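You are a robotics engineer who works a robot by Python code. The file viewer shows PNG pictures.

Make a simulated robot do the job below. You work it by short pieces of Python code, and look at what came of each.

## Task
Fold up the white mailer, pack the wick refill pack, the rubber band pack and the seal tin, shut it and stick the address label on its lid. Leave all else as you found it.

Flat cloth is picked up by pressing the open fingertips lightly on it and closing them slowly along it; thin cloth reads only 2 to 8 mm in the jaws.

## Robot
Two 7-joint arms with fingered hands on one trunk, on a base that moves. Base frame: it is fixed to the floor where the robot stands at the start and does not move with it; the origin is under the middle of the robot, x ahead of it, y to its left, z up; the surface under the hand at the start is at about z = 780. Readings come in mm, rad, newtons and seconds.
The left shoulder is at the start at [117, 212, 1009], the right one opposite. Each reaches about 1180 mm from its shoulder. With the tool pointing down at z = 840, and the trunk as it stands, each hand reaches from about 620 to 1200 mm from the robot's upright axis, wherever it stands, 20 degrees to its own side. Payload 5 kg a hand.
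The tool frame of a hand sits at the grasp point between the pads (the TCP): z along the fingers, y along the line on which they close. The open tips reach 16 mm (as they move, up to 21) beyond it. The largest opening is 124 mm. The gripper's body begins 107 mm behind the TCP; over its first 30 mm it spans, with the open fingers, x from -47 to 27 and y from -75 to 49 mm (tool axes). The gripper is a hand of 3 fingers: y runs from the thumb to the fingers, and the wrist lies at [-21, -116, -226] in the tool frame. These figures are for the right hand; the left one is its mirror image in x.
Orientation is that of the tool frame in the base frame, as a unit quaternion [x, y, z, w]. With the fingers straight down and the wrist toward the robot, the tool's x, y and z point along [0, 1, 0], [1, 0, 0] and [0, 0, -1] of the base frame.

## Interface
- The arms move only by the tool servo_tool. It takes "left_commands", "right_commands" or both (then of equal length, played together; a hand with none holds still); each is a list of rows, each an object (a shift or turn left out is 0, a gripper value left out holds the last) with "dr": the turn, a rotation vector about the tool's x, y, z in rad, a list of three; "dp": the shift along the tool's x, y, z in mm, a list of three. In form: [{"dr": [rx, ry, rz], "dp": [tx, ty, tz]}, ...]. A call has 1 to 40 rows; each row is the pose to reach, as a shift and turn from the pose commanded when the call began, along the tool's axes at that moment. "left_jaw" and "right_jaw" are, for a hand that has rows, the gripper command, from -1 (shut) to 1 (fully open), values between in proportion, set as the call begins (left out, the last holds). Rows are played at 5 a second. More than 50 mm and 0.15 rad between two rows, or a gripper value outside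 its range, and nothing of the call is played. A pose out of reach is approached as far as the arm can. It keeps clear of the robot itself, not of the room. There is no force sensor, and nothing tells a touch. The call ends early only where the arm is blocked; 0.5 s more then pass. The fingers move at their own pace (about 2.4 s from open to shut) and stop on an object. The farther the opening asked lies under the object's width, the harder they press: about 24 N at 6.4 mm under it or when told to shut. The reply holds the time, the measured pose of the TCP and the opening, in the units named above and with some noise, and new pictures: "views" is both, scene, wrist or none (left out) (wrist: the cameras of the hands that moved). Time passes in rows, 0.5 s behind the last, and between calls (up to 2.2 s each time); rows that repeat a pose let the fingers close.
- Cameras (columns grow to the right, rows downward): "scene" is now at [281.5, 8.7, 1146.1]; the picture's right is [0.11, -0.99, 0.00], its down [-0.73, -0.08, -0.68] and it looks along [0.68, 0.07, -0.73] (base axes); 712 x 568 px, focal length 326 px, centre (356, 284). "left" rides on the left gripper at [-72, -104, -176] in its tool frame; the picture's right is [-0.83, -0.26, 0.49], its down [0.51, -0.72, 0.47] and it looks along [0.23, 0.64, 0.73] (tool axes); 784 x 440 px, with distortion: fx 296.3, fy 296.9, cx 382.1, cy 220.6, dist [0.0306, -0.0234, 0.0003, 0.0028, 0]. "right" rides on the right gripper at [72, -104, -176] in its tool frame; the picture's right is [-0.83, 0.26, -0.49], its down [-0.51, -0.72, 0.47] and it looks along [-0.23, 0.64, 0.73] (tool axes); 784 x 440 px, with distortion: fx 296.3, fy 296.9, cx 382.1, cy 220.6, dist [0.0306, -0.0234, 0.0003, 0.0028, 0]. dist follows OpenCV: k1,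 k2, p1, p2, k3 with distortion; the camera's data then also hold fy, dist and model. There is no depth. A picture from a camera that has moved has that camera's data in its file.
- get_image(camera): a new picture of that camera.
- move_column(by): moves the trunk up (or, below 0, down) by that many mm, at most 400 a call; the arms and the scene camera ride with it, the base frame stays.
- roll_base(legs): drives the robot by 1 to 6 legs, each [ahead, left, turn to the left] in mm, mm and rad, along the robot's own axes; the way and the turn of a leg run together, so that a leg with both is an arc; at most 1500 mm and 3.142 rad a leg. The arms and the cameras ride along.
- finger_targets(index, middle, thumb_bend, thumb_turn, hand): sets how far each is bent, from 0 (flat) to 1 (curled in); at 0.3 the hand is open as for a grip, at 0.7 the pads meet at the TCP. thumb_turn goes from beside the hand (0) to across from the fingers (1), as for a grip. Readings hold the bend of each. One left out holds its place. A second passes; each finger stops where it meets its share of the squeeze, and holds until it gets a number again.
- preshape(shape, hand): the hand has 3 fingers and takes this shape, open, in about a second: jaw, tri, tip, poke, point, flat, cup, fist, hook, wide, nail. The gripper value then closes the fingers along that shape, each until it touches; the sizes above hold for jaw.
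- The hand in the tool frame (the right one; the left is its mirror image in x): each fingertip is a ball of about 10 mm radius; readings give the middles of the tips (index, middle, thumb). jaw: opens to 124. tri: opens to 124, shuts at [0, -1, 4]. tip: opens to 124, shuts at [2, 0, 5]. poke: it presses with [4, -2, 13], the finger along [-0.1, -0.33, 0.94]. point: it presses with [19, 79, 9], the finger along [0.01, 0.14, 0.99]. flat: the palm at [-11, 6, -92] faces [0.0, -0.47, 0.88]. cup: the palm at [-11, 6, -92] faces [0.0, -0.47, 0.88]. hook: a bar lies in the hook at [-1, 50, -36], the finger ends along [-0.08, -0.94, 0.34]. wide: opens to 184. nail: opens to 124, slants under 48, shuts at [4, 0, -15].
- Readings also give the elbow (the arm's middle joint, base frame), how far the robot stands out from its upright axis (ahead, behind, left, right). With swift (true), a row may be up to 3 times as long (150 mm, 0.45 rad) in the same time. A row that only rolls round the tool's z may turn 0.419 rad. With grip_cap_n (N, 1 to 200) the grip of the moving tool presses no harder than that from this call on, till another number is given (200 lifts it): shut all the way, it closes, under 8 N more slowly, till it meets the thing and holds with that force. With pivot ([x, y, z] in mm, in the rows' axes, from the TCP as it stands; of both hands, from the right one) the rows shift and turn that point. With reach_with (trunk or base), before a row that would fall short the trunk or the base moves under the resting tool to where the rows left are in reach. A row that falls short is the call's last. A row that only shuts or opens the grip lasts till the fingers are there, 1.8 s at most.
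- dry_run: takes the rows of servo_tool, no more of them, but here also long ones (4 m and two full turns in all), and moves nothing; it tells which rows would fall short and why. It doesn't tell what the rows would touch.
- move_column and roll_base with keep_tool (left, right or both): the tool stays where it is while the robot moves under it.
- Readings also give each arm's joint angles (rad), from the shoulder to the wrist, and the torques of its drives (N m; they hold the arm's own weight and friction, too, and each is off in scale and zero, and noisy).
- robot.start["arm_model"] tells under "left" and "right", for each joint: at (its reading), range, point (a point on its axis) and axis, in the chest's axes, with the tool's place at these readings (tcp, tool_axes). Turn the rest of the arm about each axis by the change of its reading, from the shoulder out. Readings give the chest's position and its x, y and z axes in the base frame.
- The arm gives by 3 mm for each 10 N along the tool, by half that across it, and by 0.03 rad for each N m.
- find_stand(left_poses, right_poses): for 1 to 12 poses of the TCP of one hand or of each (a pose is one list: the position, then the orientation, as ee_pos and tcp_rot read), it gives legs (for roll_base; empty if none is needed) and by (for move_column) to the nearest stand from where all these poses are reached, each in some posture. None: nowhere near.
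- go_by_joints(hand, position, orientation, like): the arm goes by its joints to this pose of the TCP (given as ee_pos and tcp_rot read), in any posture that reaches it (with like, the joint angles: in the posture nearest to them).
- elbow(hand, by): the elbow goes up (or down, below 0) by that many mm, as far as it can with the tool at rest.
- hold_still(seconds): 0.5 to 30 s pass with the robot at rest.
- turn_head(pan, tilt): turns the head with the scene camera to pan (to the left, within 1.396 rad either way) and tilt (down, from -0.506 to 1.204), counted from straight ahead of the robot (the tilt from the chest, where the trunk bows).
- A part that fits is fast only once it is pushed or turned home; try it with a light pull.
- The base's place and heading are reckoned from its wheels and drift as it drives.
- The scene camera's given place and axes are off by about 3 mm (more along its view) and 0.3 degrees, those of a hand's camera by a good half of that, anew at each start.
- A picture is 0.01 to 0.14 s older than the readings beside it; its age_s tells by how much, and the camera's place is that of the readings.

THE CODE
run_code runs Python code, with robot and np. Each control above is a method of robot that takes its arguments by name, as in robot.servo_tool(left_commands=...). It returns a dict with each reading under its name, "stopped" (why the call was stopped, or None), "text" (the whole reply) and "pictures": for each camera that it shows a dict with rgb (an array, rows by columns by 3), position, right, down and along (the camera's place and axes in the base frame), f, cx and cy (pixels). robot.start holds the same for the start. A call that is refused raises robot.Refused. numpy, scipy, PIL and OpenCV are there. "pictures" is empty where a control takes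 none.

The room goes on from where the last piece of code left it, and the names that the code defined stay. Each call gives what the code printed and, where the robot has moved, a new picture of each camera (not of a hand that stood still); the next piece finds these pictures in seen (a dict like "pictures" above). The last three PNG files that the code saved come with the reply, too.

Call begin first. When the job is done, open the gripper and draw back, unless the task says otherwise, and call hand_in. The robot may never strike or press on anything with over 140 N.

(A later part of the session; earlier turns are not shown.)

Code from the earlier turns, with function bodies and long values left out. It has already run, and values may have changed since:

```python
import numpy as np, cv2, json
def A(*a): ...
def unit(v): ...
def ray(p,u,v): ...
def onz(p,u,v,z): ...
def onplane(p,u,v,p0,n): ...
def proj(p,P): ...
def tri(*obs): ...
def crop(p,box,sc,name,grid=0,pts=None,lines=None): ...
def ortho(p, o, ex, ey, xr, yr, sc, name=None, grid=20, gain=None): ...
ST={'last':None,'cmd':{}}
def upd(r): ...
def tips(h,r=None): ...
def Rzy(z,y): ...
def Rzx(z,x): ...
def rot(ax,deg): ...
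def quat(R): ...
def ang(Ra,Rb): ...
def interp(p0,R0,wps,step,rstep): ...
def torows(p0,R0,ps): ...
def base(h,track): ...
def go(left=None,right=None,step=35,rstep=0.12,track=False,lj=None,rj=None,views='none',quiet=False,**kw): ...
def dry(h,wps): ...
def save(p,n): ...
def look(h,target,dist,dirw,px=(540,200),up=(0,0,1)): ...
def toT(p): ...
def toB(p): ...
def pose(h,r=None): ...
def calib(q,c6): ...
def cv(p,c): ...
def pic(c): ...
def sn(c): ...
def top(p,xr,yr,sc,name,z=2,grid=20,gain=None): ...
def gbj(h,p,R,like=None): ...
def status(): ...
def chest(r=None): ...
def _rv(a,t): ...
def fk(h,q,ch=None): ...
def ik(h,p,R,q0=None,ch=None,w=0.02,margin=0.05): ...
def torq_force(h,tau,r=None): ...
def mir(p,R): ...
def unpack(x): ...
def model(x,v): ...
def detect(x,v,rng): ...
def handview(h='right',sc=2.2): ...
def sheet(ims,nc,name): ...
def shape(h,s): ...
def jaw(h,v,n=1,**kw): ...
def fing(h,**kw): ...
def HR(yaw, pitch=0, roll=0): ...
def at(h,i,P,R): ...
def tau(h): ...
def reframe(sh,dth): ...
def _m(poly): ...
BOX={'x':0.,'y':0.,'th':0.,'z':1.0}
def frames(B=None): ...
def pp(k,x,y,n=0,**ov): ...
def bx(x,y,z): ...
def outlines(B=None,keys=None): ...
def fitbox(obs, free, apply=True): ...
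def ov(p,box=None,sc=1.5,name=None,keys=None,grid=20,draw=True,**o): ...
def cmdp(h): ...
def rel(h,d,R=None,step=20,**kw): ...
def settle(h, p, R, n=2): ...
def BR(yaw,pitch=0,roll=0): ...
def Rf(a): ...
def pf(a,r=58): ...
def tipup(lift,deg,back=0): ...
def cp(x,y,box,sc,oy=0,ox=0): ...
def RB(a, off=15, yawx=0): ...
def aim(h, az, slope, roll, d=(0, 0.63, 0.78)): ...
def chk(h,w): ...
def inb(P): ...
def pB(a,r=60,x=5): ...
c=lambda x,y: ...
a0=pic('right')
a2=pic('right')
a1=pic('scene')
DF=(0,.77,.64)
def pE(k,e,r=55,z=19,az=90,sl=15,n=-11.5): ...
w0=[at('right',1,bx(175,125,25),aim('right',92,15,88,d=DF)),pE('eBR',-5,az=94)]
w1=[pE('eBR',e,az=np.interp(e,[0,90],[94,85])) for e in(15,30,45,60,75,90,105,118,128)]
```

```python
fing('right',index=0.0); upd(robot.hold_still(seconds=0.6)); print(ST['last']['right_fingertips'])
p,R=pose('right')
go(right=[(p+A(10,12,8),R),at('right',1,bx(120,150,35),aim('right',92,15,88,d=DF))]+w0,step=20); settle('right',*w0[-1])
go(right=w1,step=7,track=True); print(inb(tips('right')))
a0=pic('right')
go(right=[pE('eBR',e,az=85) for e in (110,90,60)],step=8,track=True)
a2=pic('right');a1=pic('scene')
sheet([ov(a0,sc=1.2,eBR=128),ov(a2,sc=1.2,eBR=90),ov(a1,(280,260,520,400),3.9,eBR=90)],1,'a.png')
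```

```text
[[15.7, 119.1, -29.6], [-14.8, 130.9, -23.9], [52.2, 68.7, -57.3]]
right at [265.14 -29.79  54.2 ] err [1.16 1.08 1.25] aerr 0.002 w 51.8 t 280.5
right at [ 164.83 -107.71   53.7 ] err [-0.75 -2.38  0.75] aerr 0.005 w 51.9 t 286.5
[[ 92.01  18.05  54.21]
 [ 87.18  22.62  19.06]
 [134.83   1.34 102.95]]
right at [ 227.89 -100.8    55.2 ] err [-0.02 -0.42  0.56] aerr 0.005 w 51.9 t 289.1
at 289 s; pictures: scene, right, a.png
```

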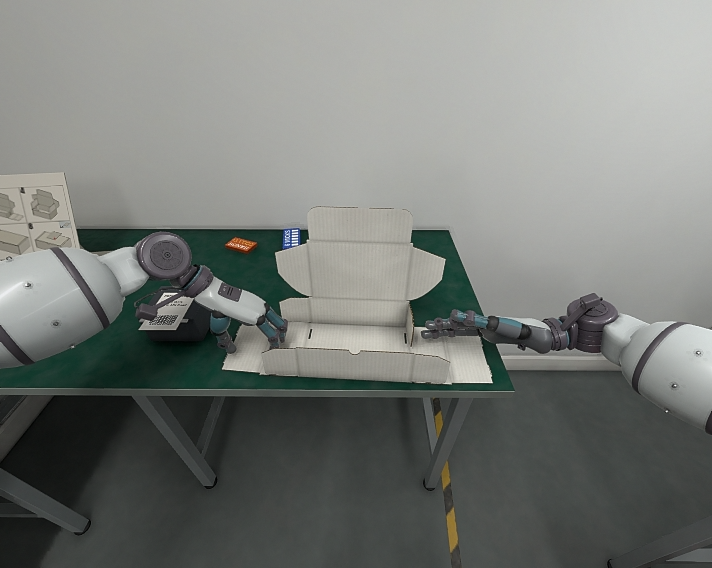

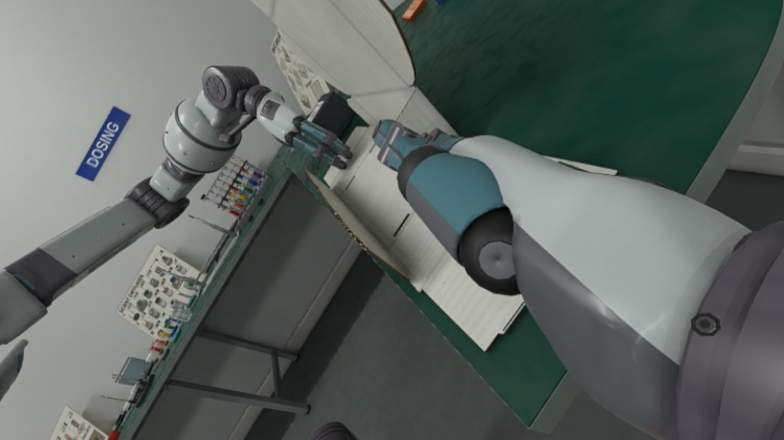

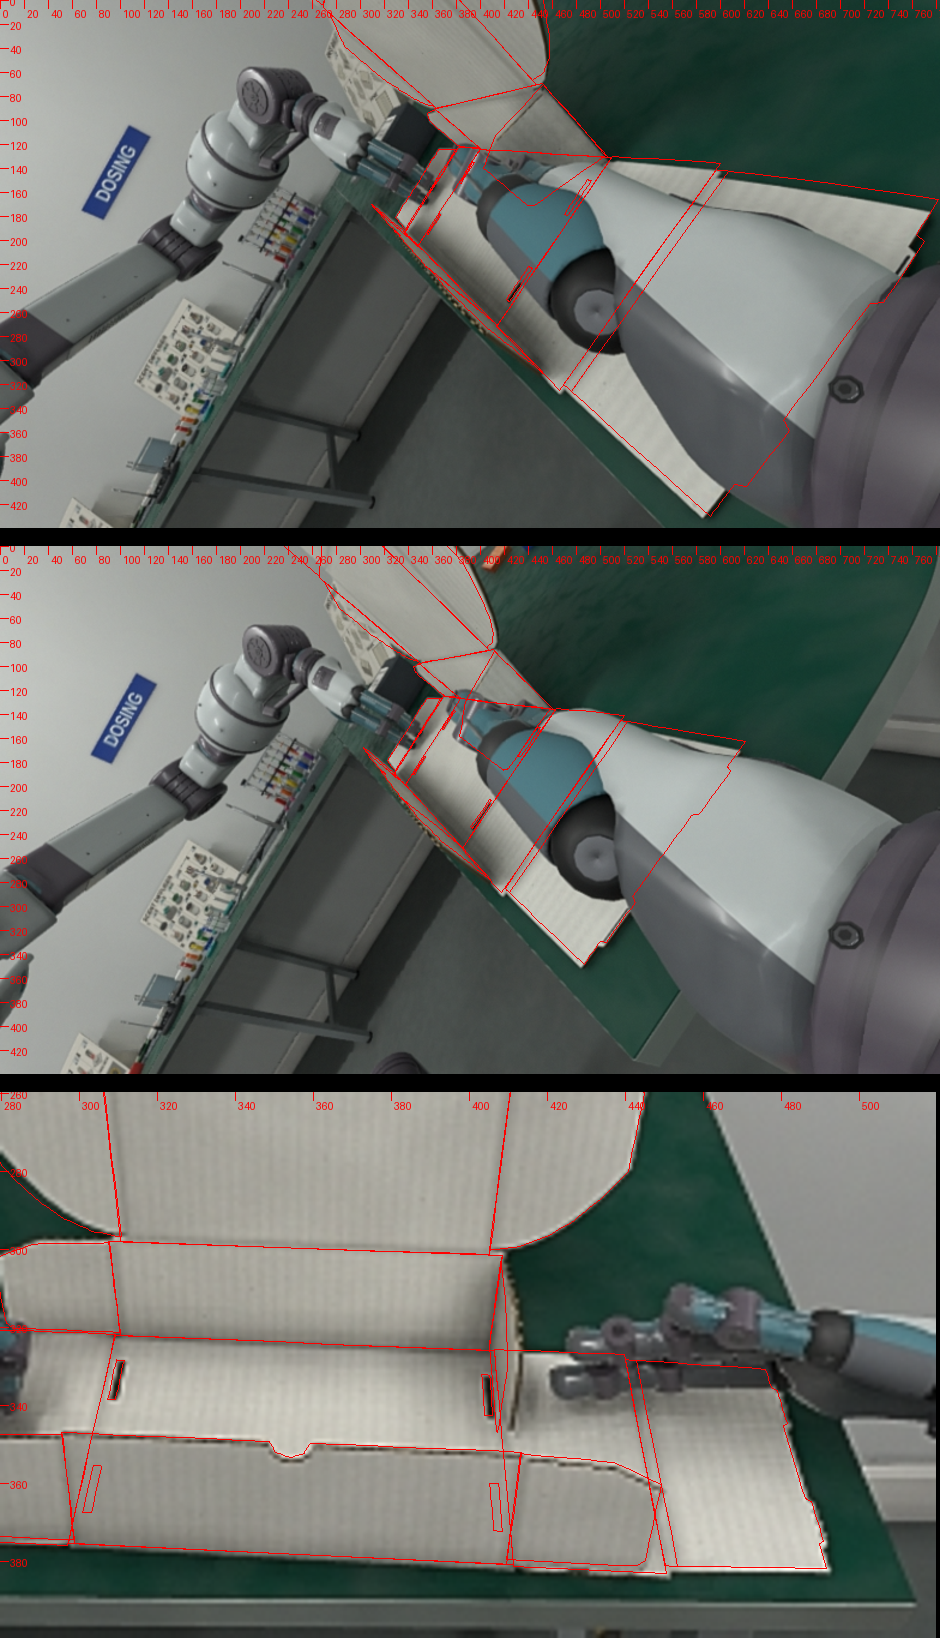

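```python
go(right=[pE('eBR',e,az=85) for e in (80,100,120,135)],step=8,track=True)
go(right=[pE('eBR',e,az=85) for e in (115,90,60)],step=8,track=True)
BOX.update(eBR=89,B=87.5)
Rq=aim('right',80,15,88,d=DF)
w0=[at('right',1,bx(215,10,28),Rq),at('right',1,bx(215,-115,28),Rq),pE('eFR',-12,az=78)]
chk('right',w0)
go(right=w0,step=20); settle('right',*w0[-1])
a1=pic('scene'); ov(a1,(280,260,520,400),4.5,'a.png')
```

```text
right at [ 158.91 -100.05   53.6 ] err [-0.21  0.45  0.73] aerr 0.004 w 51.9 t 291.7
right at [226.22 -96.3   53.4 ] err [-1.03  2.5  -0.65] aerr 0.004 w 51.9 t 294.3
[ 1.16  1.17 -1.02  1.59  2.64 -1.16 -0.21] e 0.0 0.0 elb [ 650. -482.  255.] wr [528. -83. 105.] cam [ 459. -102.  184.] tips [[231.0, -17.0, 63.0], [227.0, -14.0, 28.0], [271.0, -40.0, 111.0]]
[ 1.    1.4  -1.06  1.88  2.77 -1.   -0.39] e 0.0 0.0 elb [ 687. -557.  323.] wr [ 522. -208.  105.] cam [ 453. -227.  184.] tips [[225.0, -142.0, 63.0], [221.0, -139.0, 28.0], [266.0, -165.0, 111.0]]
[ 1.03  1.32 -1.08  1.92  2.71 -0.88 -0.31] e 0.0 0.0 elb [ 677. -538.  293.] wr [ 470. -199.   97.] cam [ 400. -216.  176.] tips [[175.0, -123.0, 55.0], [171.0, -119.0, 20.0], [215.0, -147.0, 103.0]]
every row is in reach
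right at [ 221.69 -240.19   53.9 ] err [-0.05 -2.75 -0.15] aerr 0.005 w 51.9 t 297.5
at 298 s; pictures: scene, right, a.png
```

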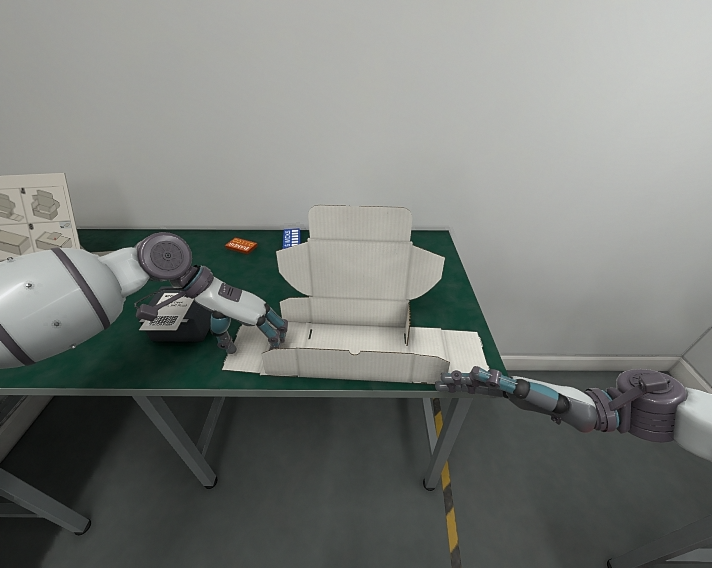

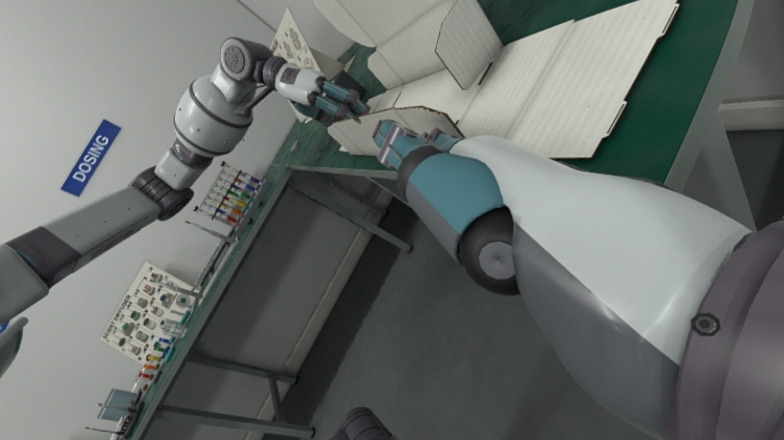

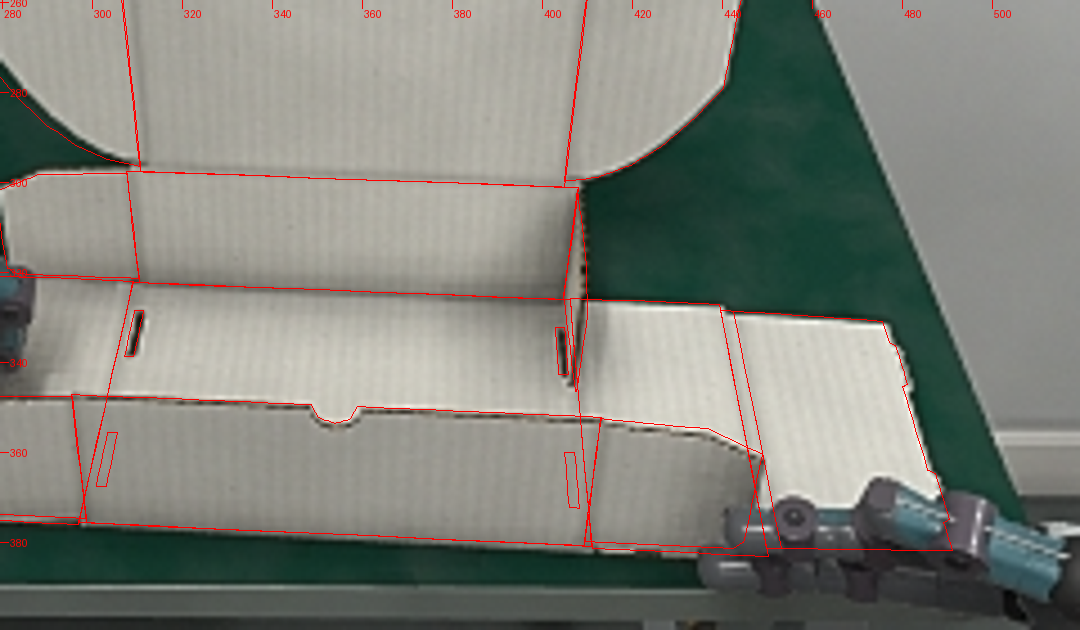

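```python
BOX.update(eBR=90,B=86.5)
w1=[pE('eFR',e,az=np.interp(e,[0,90],[76,80])) for e in(0,15,30,45,60,75,90,105,120,134)]
go(right=w1,step=7,track=True); print(inb(tips('right')))
a0=pic('scene')
go(right=[pE('eFR',e,az=80) for e in (115,90,60)],step=8,track=True)
a2=pic('right');a1=pic('scene')
sheet([ov(a0,(280,260,520,400),3.9,eFR=130,F=92),ov(a2,sc=1.2,eFR=90,F=92),ov(a1,(280,260,520,400),3.9,eFR=90,F=92)],1,'a.png')
```

```text
right at [ 149.54 -161.9    52.8 ] err [ 1.01  0.7  -0.41] aerr 0.010 w 52.1 t 304.0
[[ 89.22 -31.06  52.65]
 [ 84.83 -26.01  20.01]
 [131.03 -51.84 102.35]]
right at [ 216.07 -171.14   53.7 ] err [0.49 0.3  0.49] aerr 0.006 w 51.7 t 306.8
at 307 s; pictures: scene, right, a.png
```

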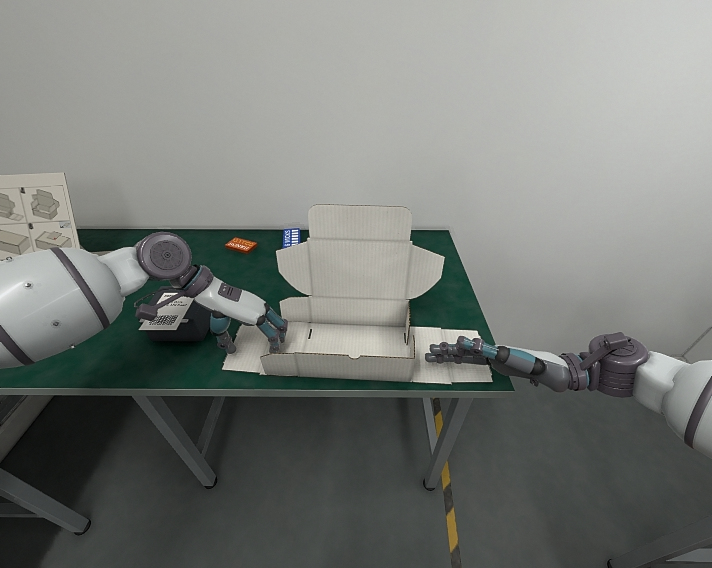

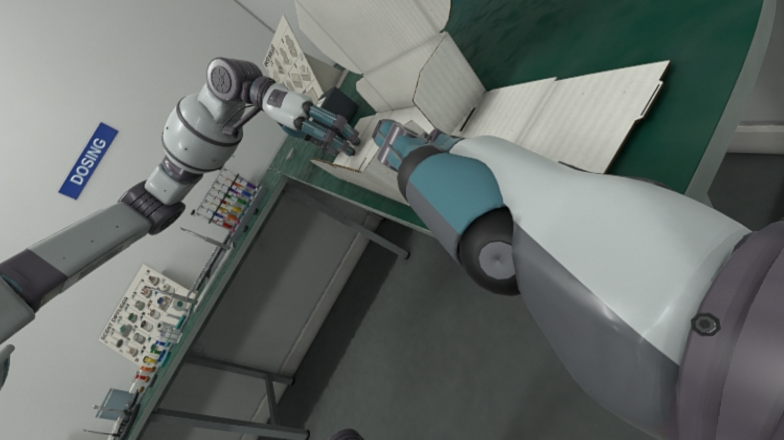

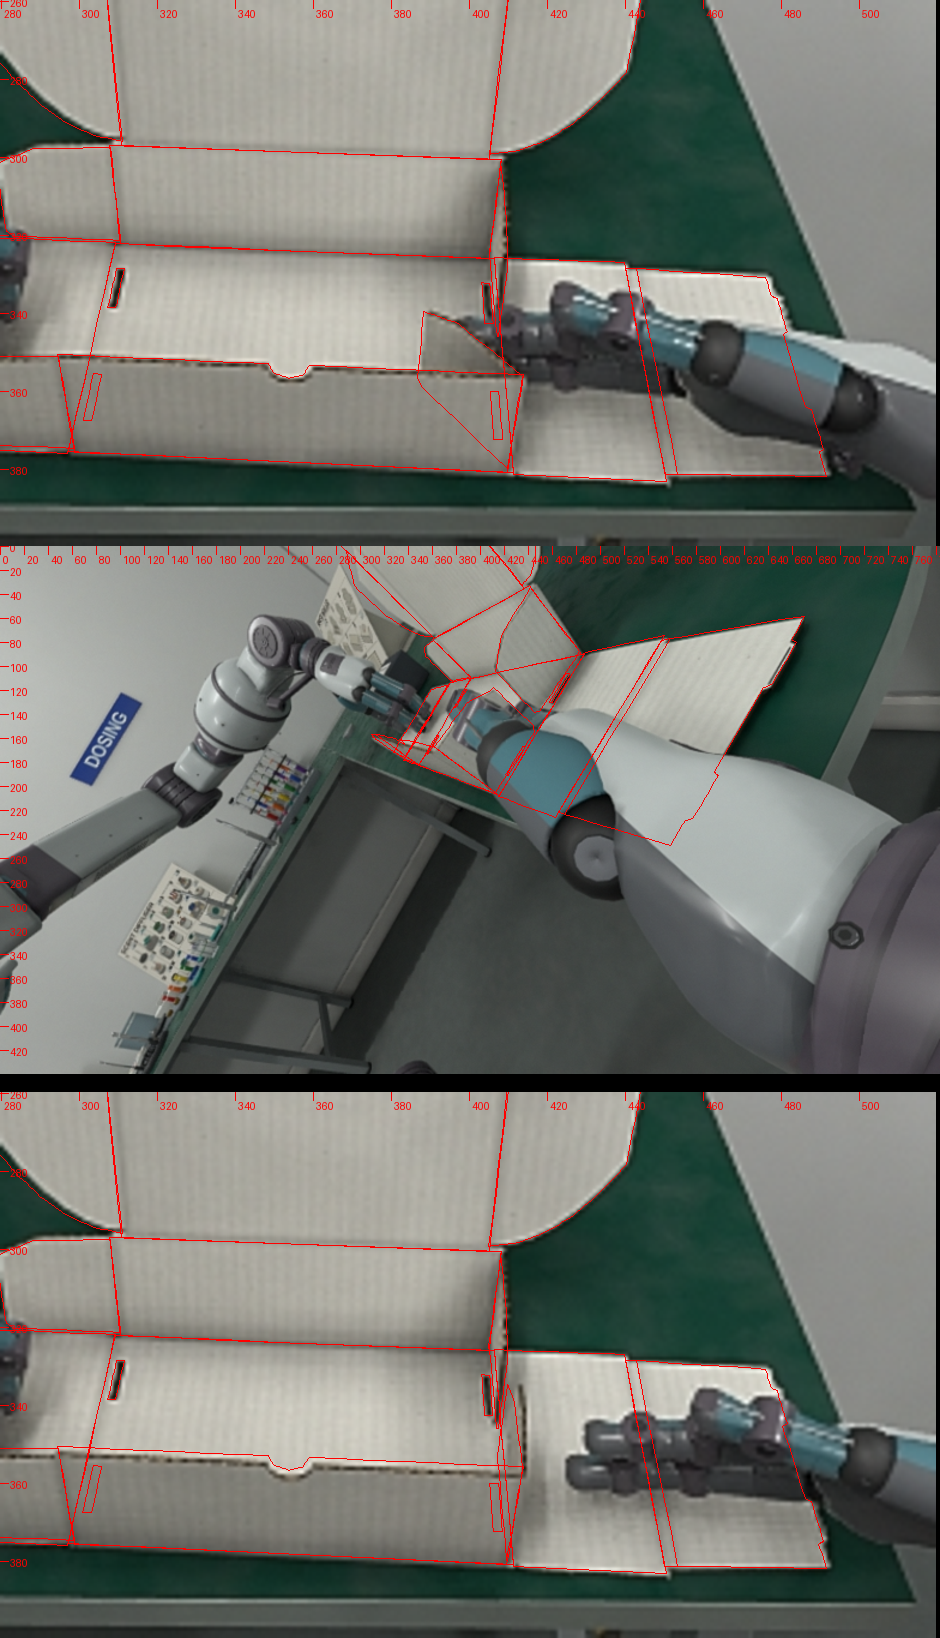

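```python
BOX.update(eFR=85,F=89)
p,R=cmdp('right'); go(right=[(p+A(40,0,20),R),(p+A(70,0,170),R)],step=25,track=True)
shape('right','jaw')
RR=BR(65,-1.5)
go(right=[(bx(200,-60,190),RR),(bx(25,-12,140),RR)],rj=0.15,step=30)
upd(robot.hold_still(seconds=0.6)); a0=pic('right')
p=bx(25,-12,35); go(right=[(p,RR)],step=20); settle('right',p,RR)
go(right=[(bx(25,-12,18),RR,6),(bx(25,-12,8),RR,3)],track=True); print(tips('right'),tau('right'))
rel('left',(0,0,16),step=5); rel('left',(-20,0,130),step=25)
shape('left','flat'); upd(robot.hold_still(seconds=1.5)); print(ST['last']['left_fingertips'])
a1=pic('scene'); a2=pic('left')
sheet([ov(a0,sc=1.3),top(a1,(-560,-200),(-120,260),2,None,z=0,grid=50)],1,'a.png')
```

```text
right at [ 286.57 -172.47  223.8 ] err [ 0.99 -1.04  0.59] aerr 0.008 w 51.7 t 309.1
right at [ 35.45 -26.83 140.6 ] err [-0.46 -0.17  0.6 ] aerr 0.005 w 71.1 t 314.7
right at [ 36.48 -24.27  35.1 ] err [0.58 2.39 0.1 ] aerr 0.002 w 71.1 t 316.9
right at [ 33.74 -25.78  14.7 ] err [-2.16  0.88  6.7 ] aerr 0.024 w 69.6 t 319.7
[[ -8.85 -12.94  10.79]
 [  1.21   7.98  10.97]
 [ 74.67 -47.01  11.92]] [22.42  7.85  6.05  3.46 -0.19 -0.71  0.1 ]
left at [-216.62  -20.01   21.2 ] err [2.26 0.47 0.2 ] aerr 0.003 w 70.2 t 321.6
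left at [-237.19  -21.57  150.2 ] err [ 1.69 -1.08 -0.8 ] aerr 0.004 w 70.2 t 323.4
[[-15.7, 118.2, -29.7], [14.9, 131.0, -24.1], [-51.8, 68.9, -58.4]]
at 326 s; pictures: scene, right, left, a.png
```

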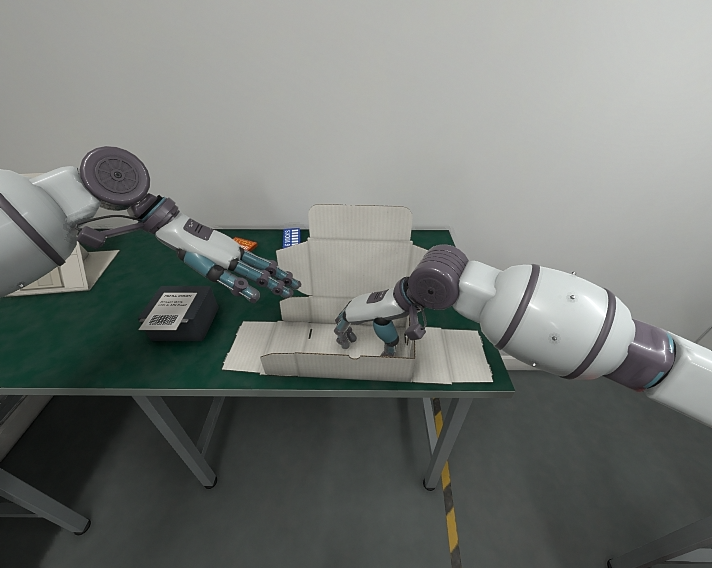

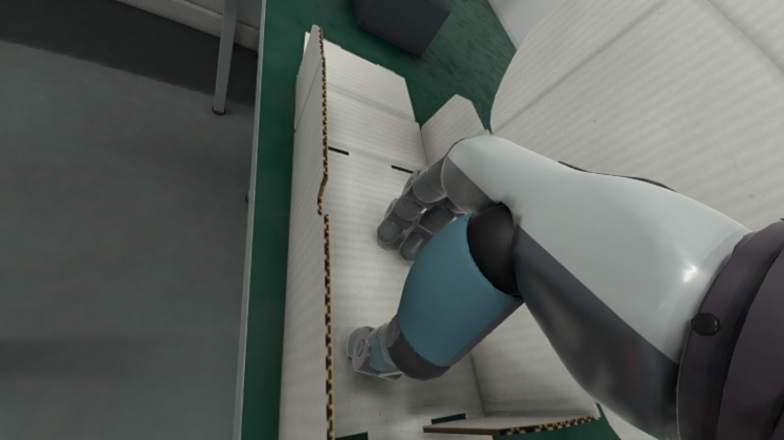

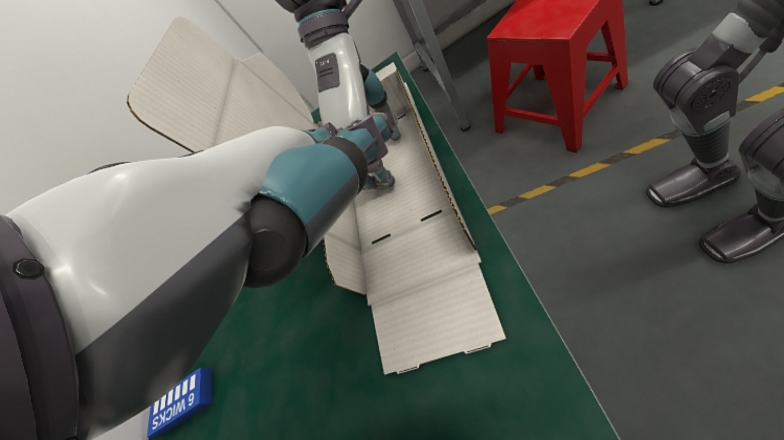

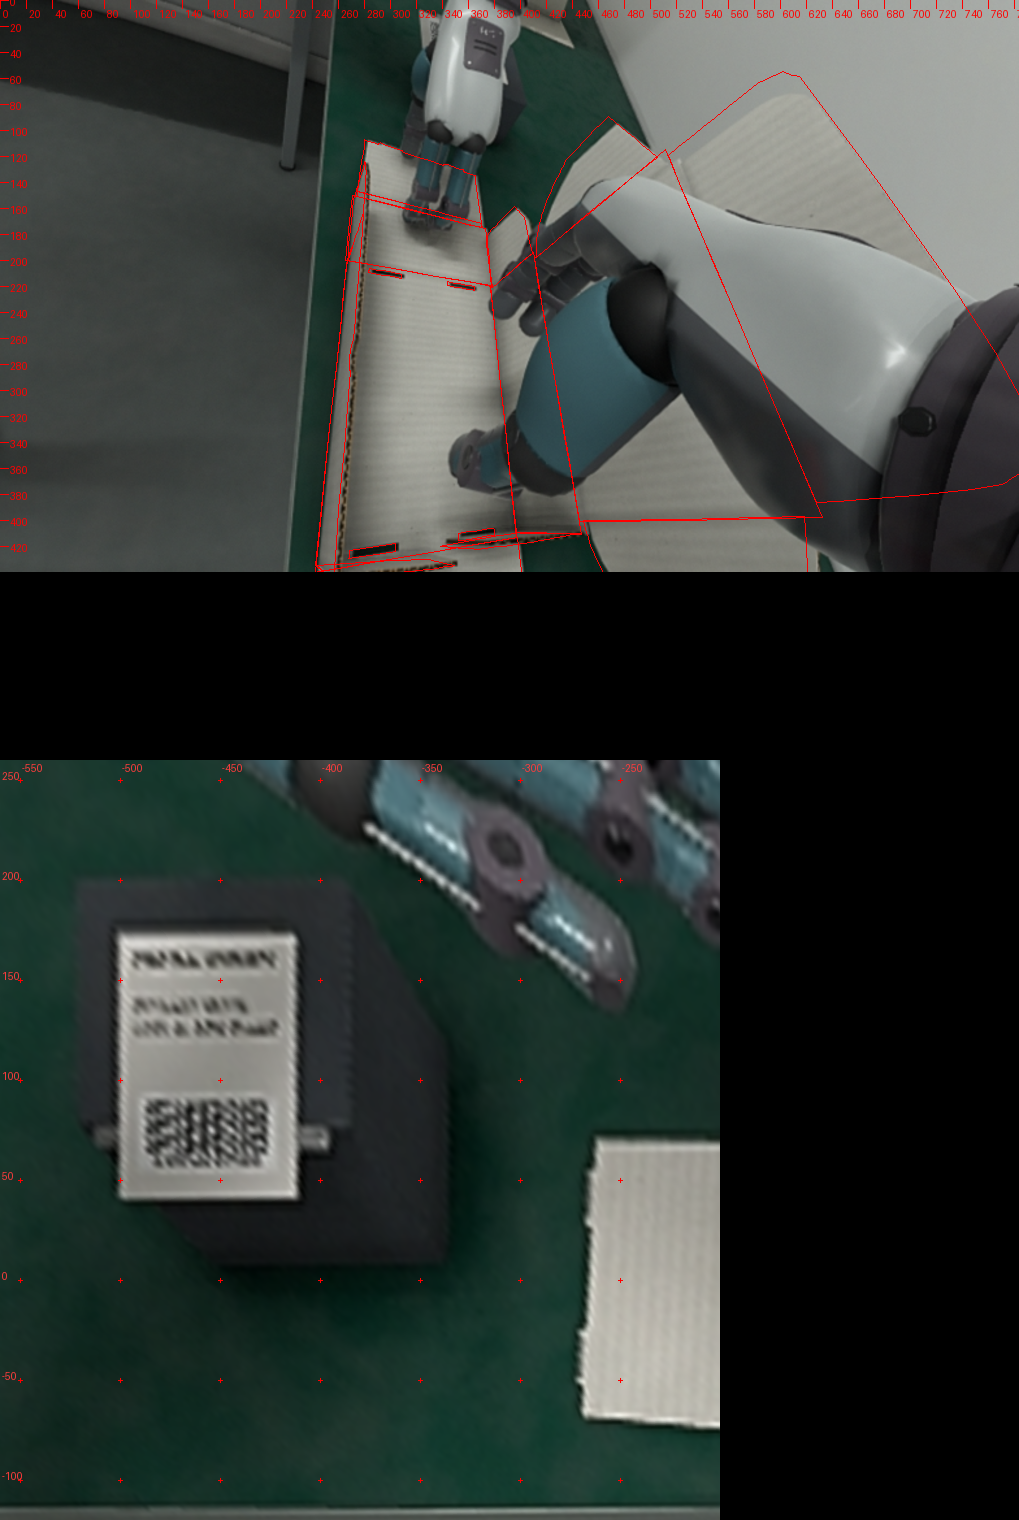

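```python
SL=33
Rq=aim('left',-88,SL,88,d=DF)
w0=[at('left',1,bx(-225,0,150),aim('left',-85,SL,45,d=DF)),at('left',1,bx(-235,30,60),Rq),at('left',1,bx(-230,120,30),Rq),at('left',1,bx(-175,120,24),Rq),pE('eBL',-8,az=92,sl=SL,r=57,z=18)]
w1=[pE('eBL',e,az=np.interp(e,[0,90],[92,86]),sl=SL,r=57,z=18,n=-13) for e in(15,30,45,60,75,90,105,118,132)]
chk('left',w0+w1[1::3]+w1[-1:])
go(left=w0,step=20); settle('left',*w0[-1])
go(left=w1,step=7,track=True); print(inb(tips('left')))
a0=pic('scene')
go(left=[pE('eBL',e,az=86,sl=SL,r=57,z=18) for e in (110,90,60)],step=8,track=True)
a2=pic('right');a1=pic('scene')
sheet([ov(a0,(200,260,440,400),3.9,eBL=130),ov(a2,(240,0,560,240),2.5,eBL=90),ov(a1,(200,260,440,400),3.9,eBL=90)],1,'a.png')
```

```text
[ 1.64  1.18 -1.18  1.63  2.23 -1.38 -0.5 ] e 0.0 0.0 elb [-633. -428.  333.] wr [-484.  -11.  318.] cam [-422.  -96.  333.] tips [[-213.0, -27.0, 173.0], [-213.0, -3.0, 150.0], [-249.0, -61.0, 220.0]]
[ 1.62  1.07 -1.28  1.44  2.38 -1.43  0.01] e 0.0 0.0 elb [-609. -392.  306.] wr [-493.   28.  228.] cam [-409.   -7.  283.] tips [[-217.0, 23.0, 93.0], [-222.0, 28.0, 60.0], [-244.0, 12.0, 153.0]]
[ 1.67  0.86 -1.3   1.09  2.35 -1.53 -0.07] e 0.0 0.0 elb [-543. -313.  283.] wr [-483.  118.  198.] cam [-399.   83.  253.] tips [[-207.0, 112.0, 63.0], [-213.0, 117.0, 30.0], [-235.0, 102.0, 123.0]]
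[ 1.66  0.83 -1.31  1.18  2.34 -1.45 -0.01] e 0.0 0.0 elb [-534. -307.  276.] wr [-428.  115.  192.] cam [-344.   80.  247.] tips [[-152.0, 110.0, 57.0], [-158.0, 115.0, 24.0], [-180.0, 99.0, 117.0]]
[ 1.65  0.84 -1.32  1.21  2.34 -1.48 -0.04] e 0.0 0.0 elb [-537. -310.  274.] wr [-421.  108.  187.] cam [-340.   68.  242.] tips [[-147.0, 83.0, 52.0], [-151.0, 89.0, 19.0], [-175.0, 75.0, 112.0]]
[ 1.61  0.94 -1.31  1.37  2.34 -1.39  0.01] e 0.0 0.0 elb [-569. -346.  278.] wr [-425.   62.  187.] cam [-342.   25.  242.] tips [[-149.0, 47.0, 52.0], [-154.0, 52.0, 19.0], [-177.0, 38.0, 112.0]]
[ 1.58  1.01 -1.32  1.56  2.33 -1.24  0.09] e 0.0 0.0 elb [-591. -375.  281.] wr [-398.   12.  187.] cam [-313.  -21.  242.] tips [[-122.0, 11.0, 52.0], [-127.0, 16.0, 19.0], [-150.0, 1.0, 112.0]]
[ 1.58  0.99 -1.33  1.63  2.31 -1.15  0.16] e 0.0 0.0 elb [-584. -368.  276.] wr [-355.    1.  187.] cam [-270.  -31.  242.] tips [[-80.0, 5.0, 52.0], [-85.0, 10.0, 19.0], [-107.0, -7.0, 112.0]]
[ 1.58  0.96 -1.33  1.62  2.3  -1.14  0.18] e 0.0 0.0 elb [-577. -360.  274.] wr [-342.    6.  187.] cam [-257.  -26.  242.] tips [[-66.0, 10.0, 52.0], [-71.0, 14.0, 19.0], [-94.0, -2.0, 112.0]]
every row is in reach
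left at [-226.25   -7.58   74.5 ] err [-1.23  0.83 -0.47] aerr 0.006 w 0.1 t 331.1
left at [-133.18  -90.42   74.4 ] err [ 1.37 -0.61 -0.57] aerr 0.003 w 0.1 t 337.6
[[ -76.59   20.7    51.61]
 [ -83.1    22.66   18.35]
 [-103.76    6.15  111.79]]
left at [-199.98  -79.67   75.  ] err [ 0.59 -0.99  0.1 ] aerr 0.005 w 0.1 t 340.6
at 341 s; pictures: scene, left, a.png
```

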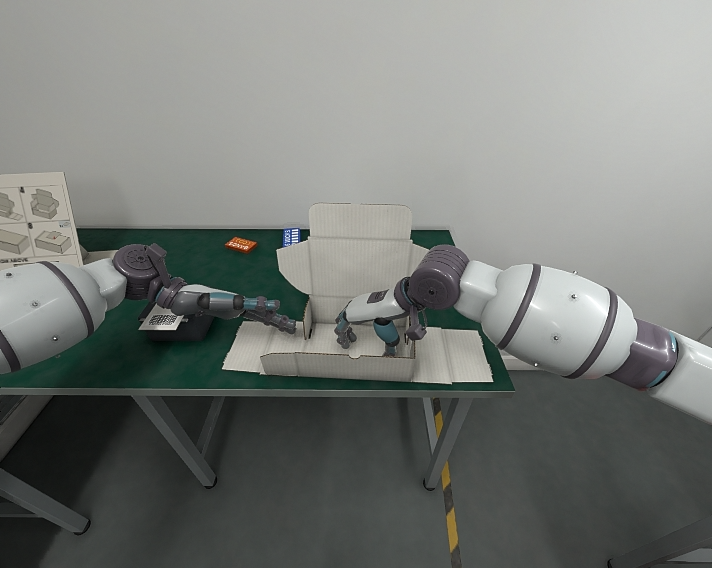

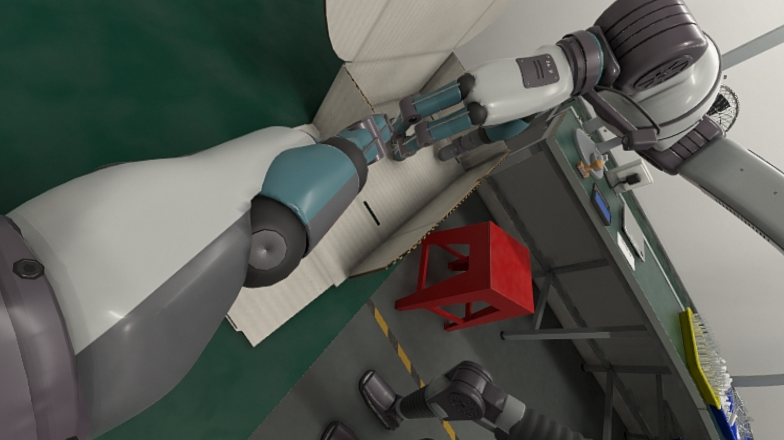

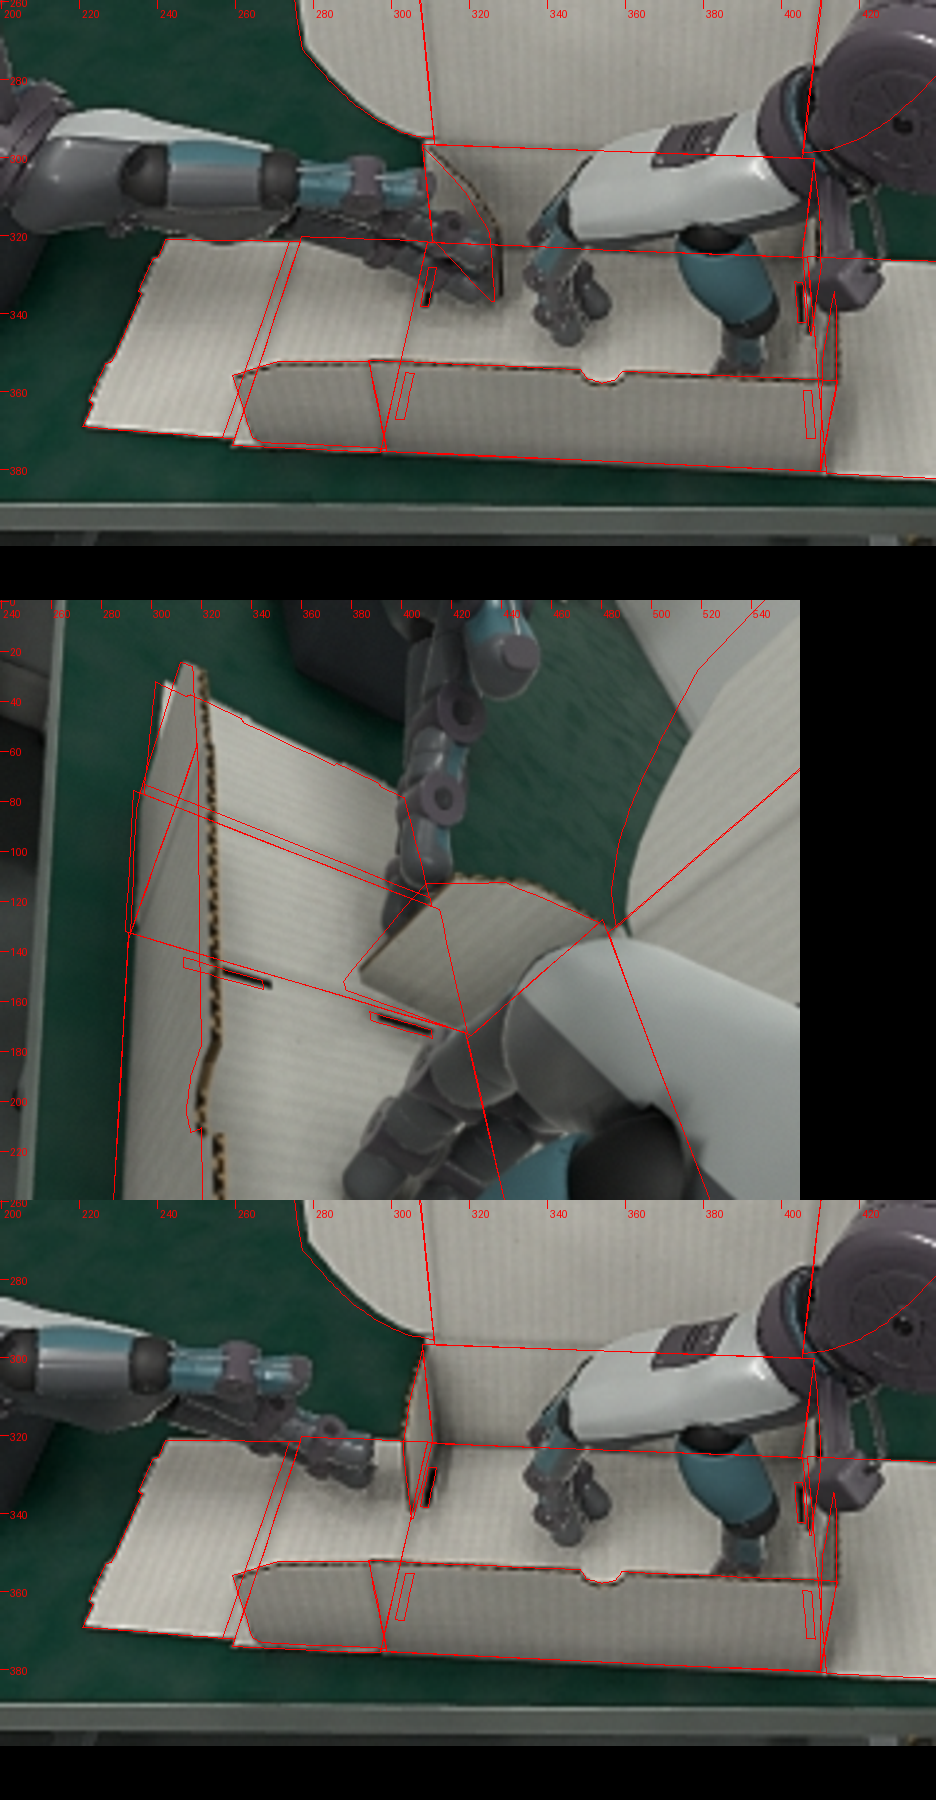

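```python
BOX.update(eBL=88,B=84)
Rq=aim('left',-80,SL,88,d=DF)
w0=[at('left',1,bx(-215,10,30),Rq),at('left',1,bx(-215,-115,30),Rq),pE('eFL',-12,az=76,sl=SL,r=57,z=18)]
w1=[pE('eFL',e,az=np.interp(e,[0,90],[76,80]),sl=SL,r=57,z=18,n=-13) for e in(0,15,30,45,60,75,90,105,120,133)]
print(dry('left',w0+w1).split('\n')[0])
go(left=w0,step=20); settle('left',*w0[-1])
go(left=w1,step=7,track=True); print(inb(tips('left')))
a0=pic('scene')
go(left=[pE('eFL',e,az=80,sl=SL,r=57,z=18) for e in (110,90,60)],step=8,track=True)
a2=pic('right');a1=pic('scene')
sheet([ov(a0,(200,260,440,400),3.9,eFL=130),ov(a2,(240,0,560,240),2.5,eFL=90),ov(a1,(200,260,440,400),3.9,eFL=90)],1,'a.png')
```

```text
every row is in reach
left at [-201.26 -215.18   78.  ] err [1.34 1.43 3.1 ] aerr 0.006 w 0.1 t 343.6
left at [-125.83 -143.41   74.6 ] err [-1.56  0.21 -0.3 ] aerr 0.010 w 0.1 t 351.1
[[ -79.54  -26.12   52.7 ]
 [ -85.45  -23.31   18.96]
 [-104.61  -42.9   112.41]]
left at [-194.3  -148.05   74.6 ] err [-1.44 -0.33 -0.41] aerr 0.005 w 0.1 t 353.4
at 353 s; pictures: scene, left, a.png
```

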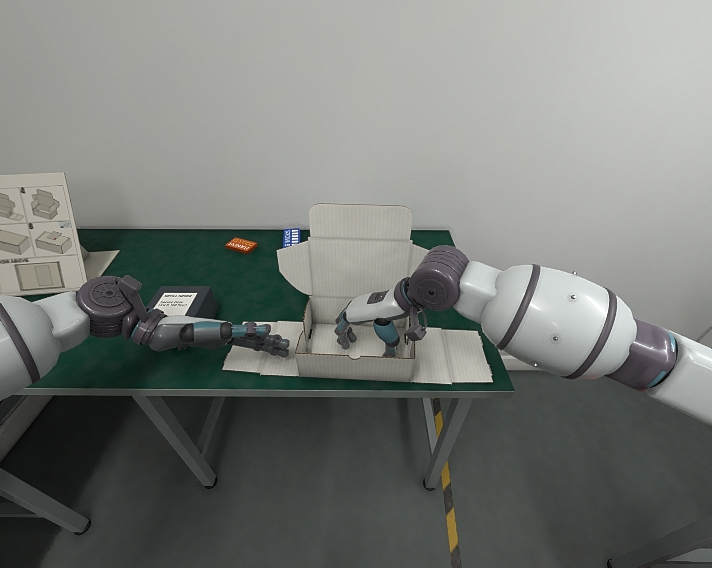

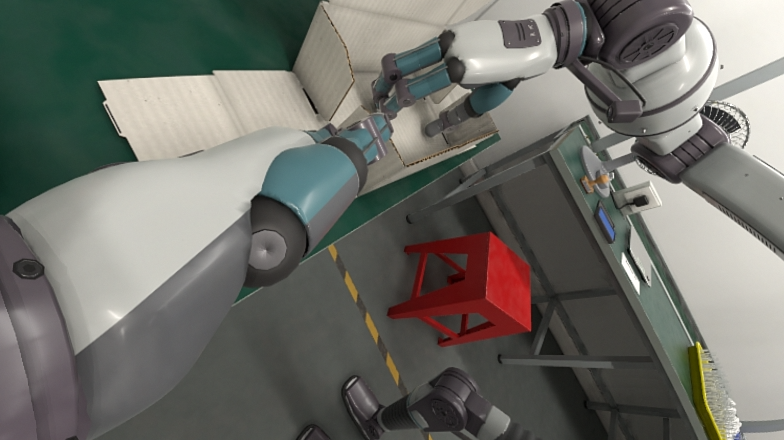

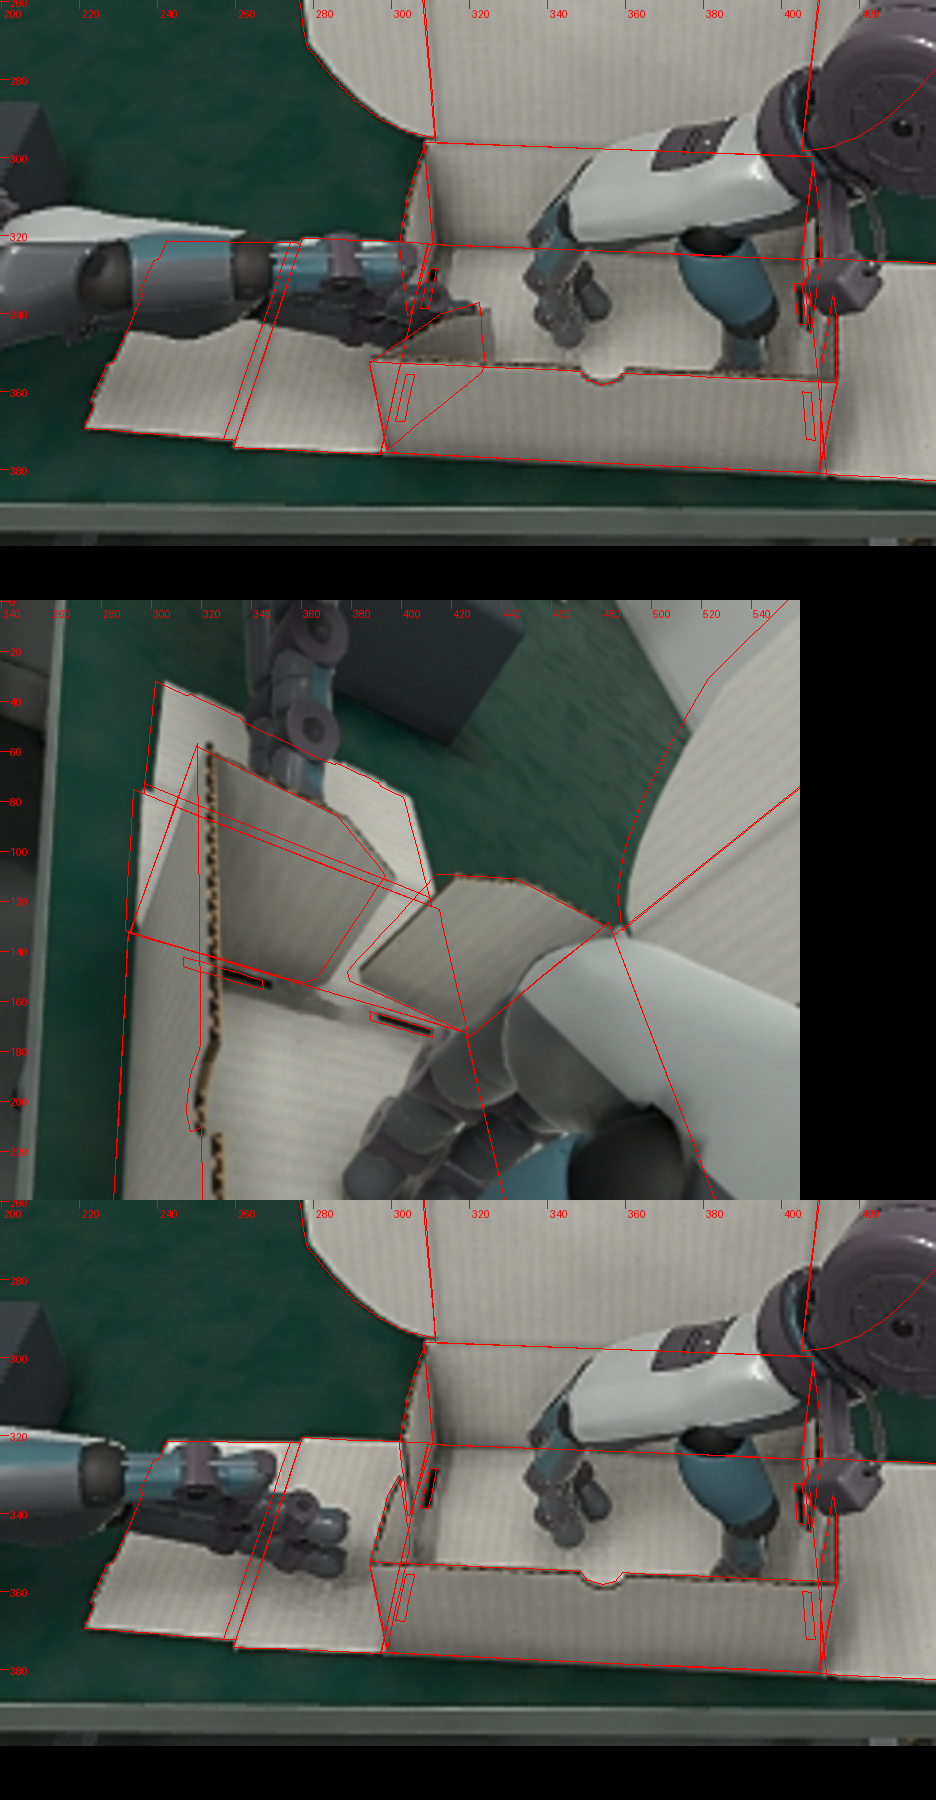

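```python
BOX.update(eFL=91,B=83,F=89)
rel('right',(0,0,14),step=5); rel('right',(0,-10,140),step=25)
p,R=cmdp('right'); go(right=[(A(330,-80,200),HR(70,10))],step=35)
shape('right','flat')
Rq=aim('left',-90,22,88,d=DF)
Rq=aim('left',-90,28,88,d=DF)
w=[at('left',1,bx(-160,0,22),Rq),at('left',1,bx(-145,69,18),Rq)]
go(left=w,step=15); settle('left',*w[-1])
go(left=[at('left',1,bx(-124,69,18),Rq),at('left',1,bx(-58,76,18),Rq)],step=6,track=True)
rel('left',(-25,0,5),step=10)
a1=pic('scene'); a2=pic('right')
sheet([ov(a1,(220,190,540,400),3.4,x=77),ov(a2,sc=1.3,x=77)],1,'a.png')
```

```text
right at [ 35.51 -26.16  21.5 ] err [-0.4  0.5 -0.5] aerr 0.001 w 70.1 t 355.1
right at [ 34.95 -37.56 161.  ] err [-0.96 -0.9  -1.  ] aerr 0.001 w 70.2 t 356.9
right at [328.92 -81.39 199.7 ] err [-1.08 -1.39 -0.3 ] aerr 0.004 w 70.2 t 359.3
left at [-204.71  -36.6    69.  ] err [0.21 0.24 0.91] aerr 0.005 w 0.1 t 363.2
left at [-117.36  -34.3    67.9 ] err [ 0.32 -0.36 -0.19] aerr 0.006 w 118.7 t 367.8
left at [-142.99  -34.19   74.8 ] err [-0.3  -0.25  1.71] aerr 0.006 w 118.7 t 368.8
at 369 s; pictures: scene, right, left, a.png
```

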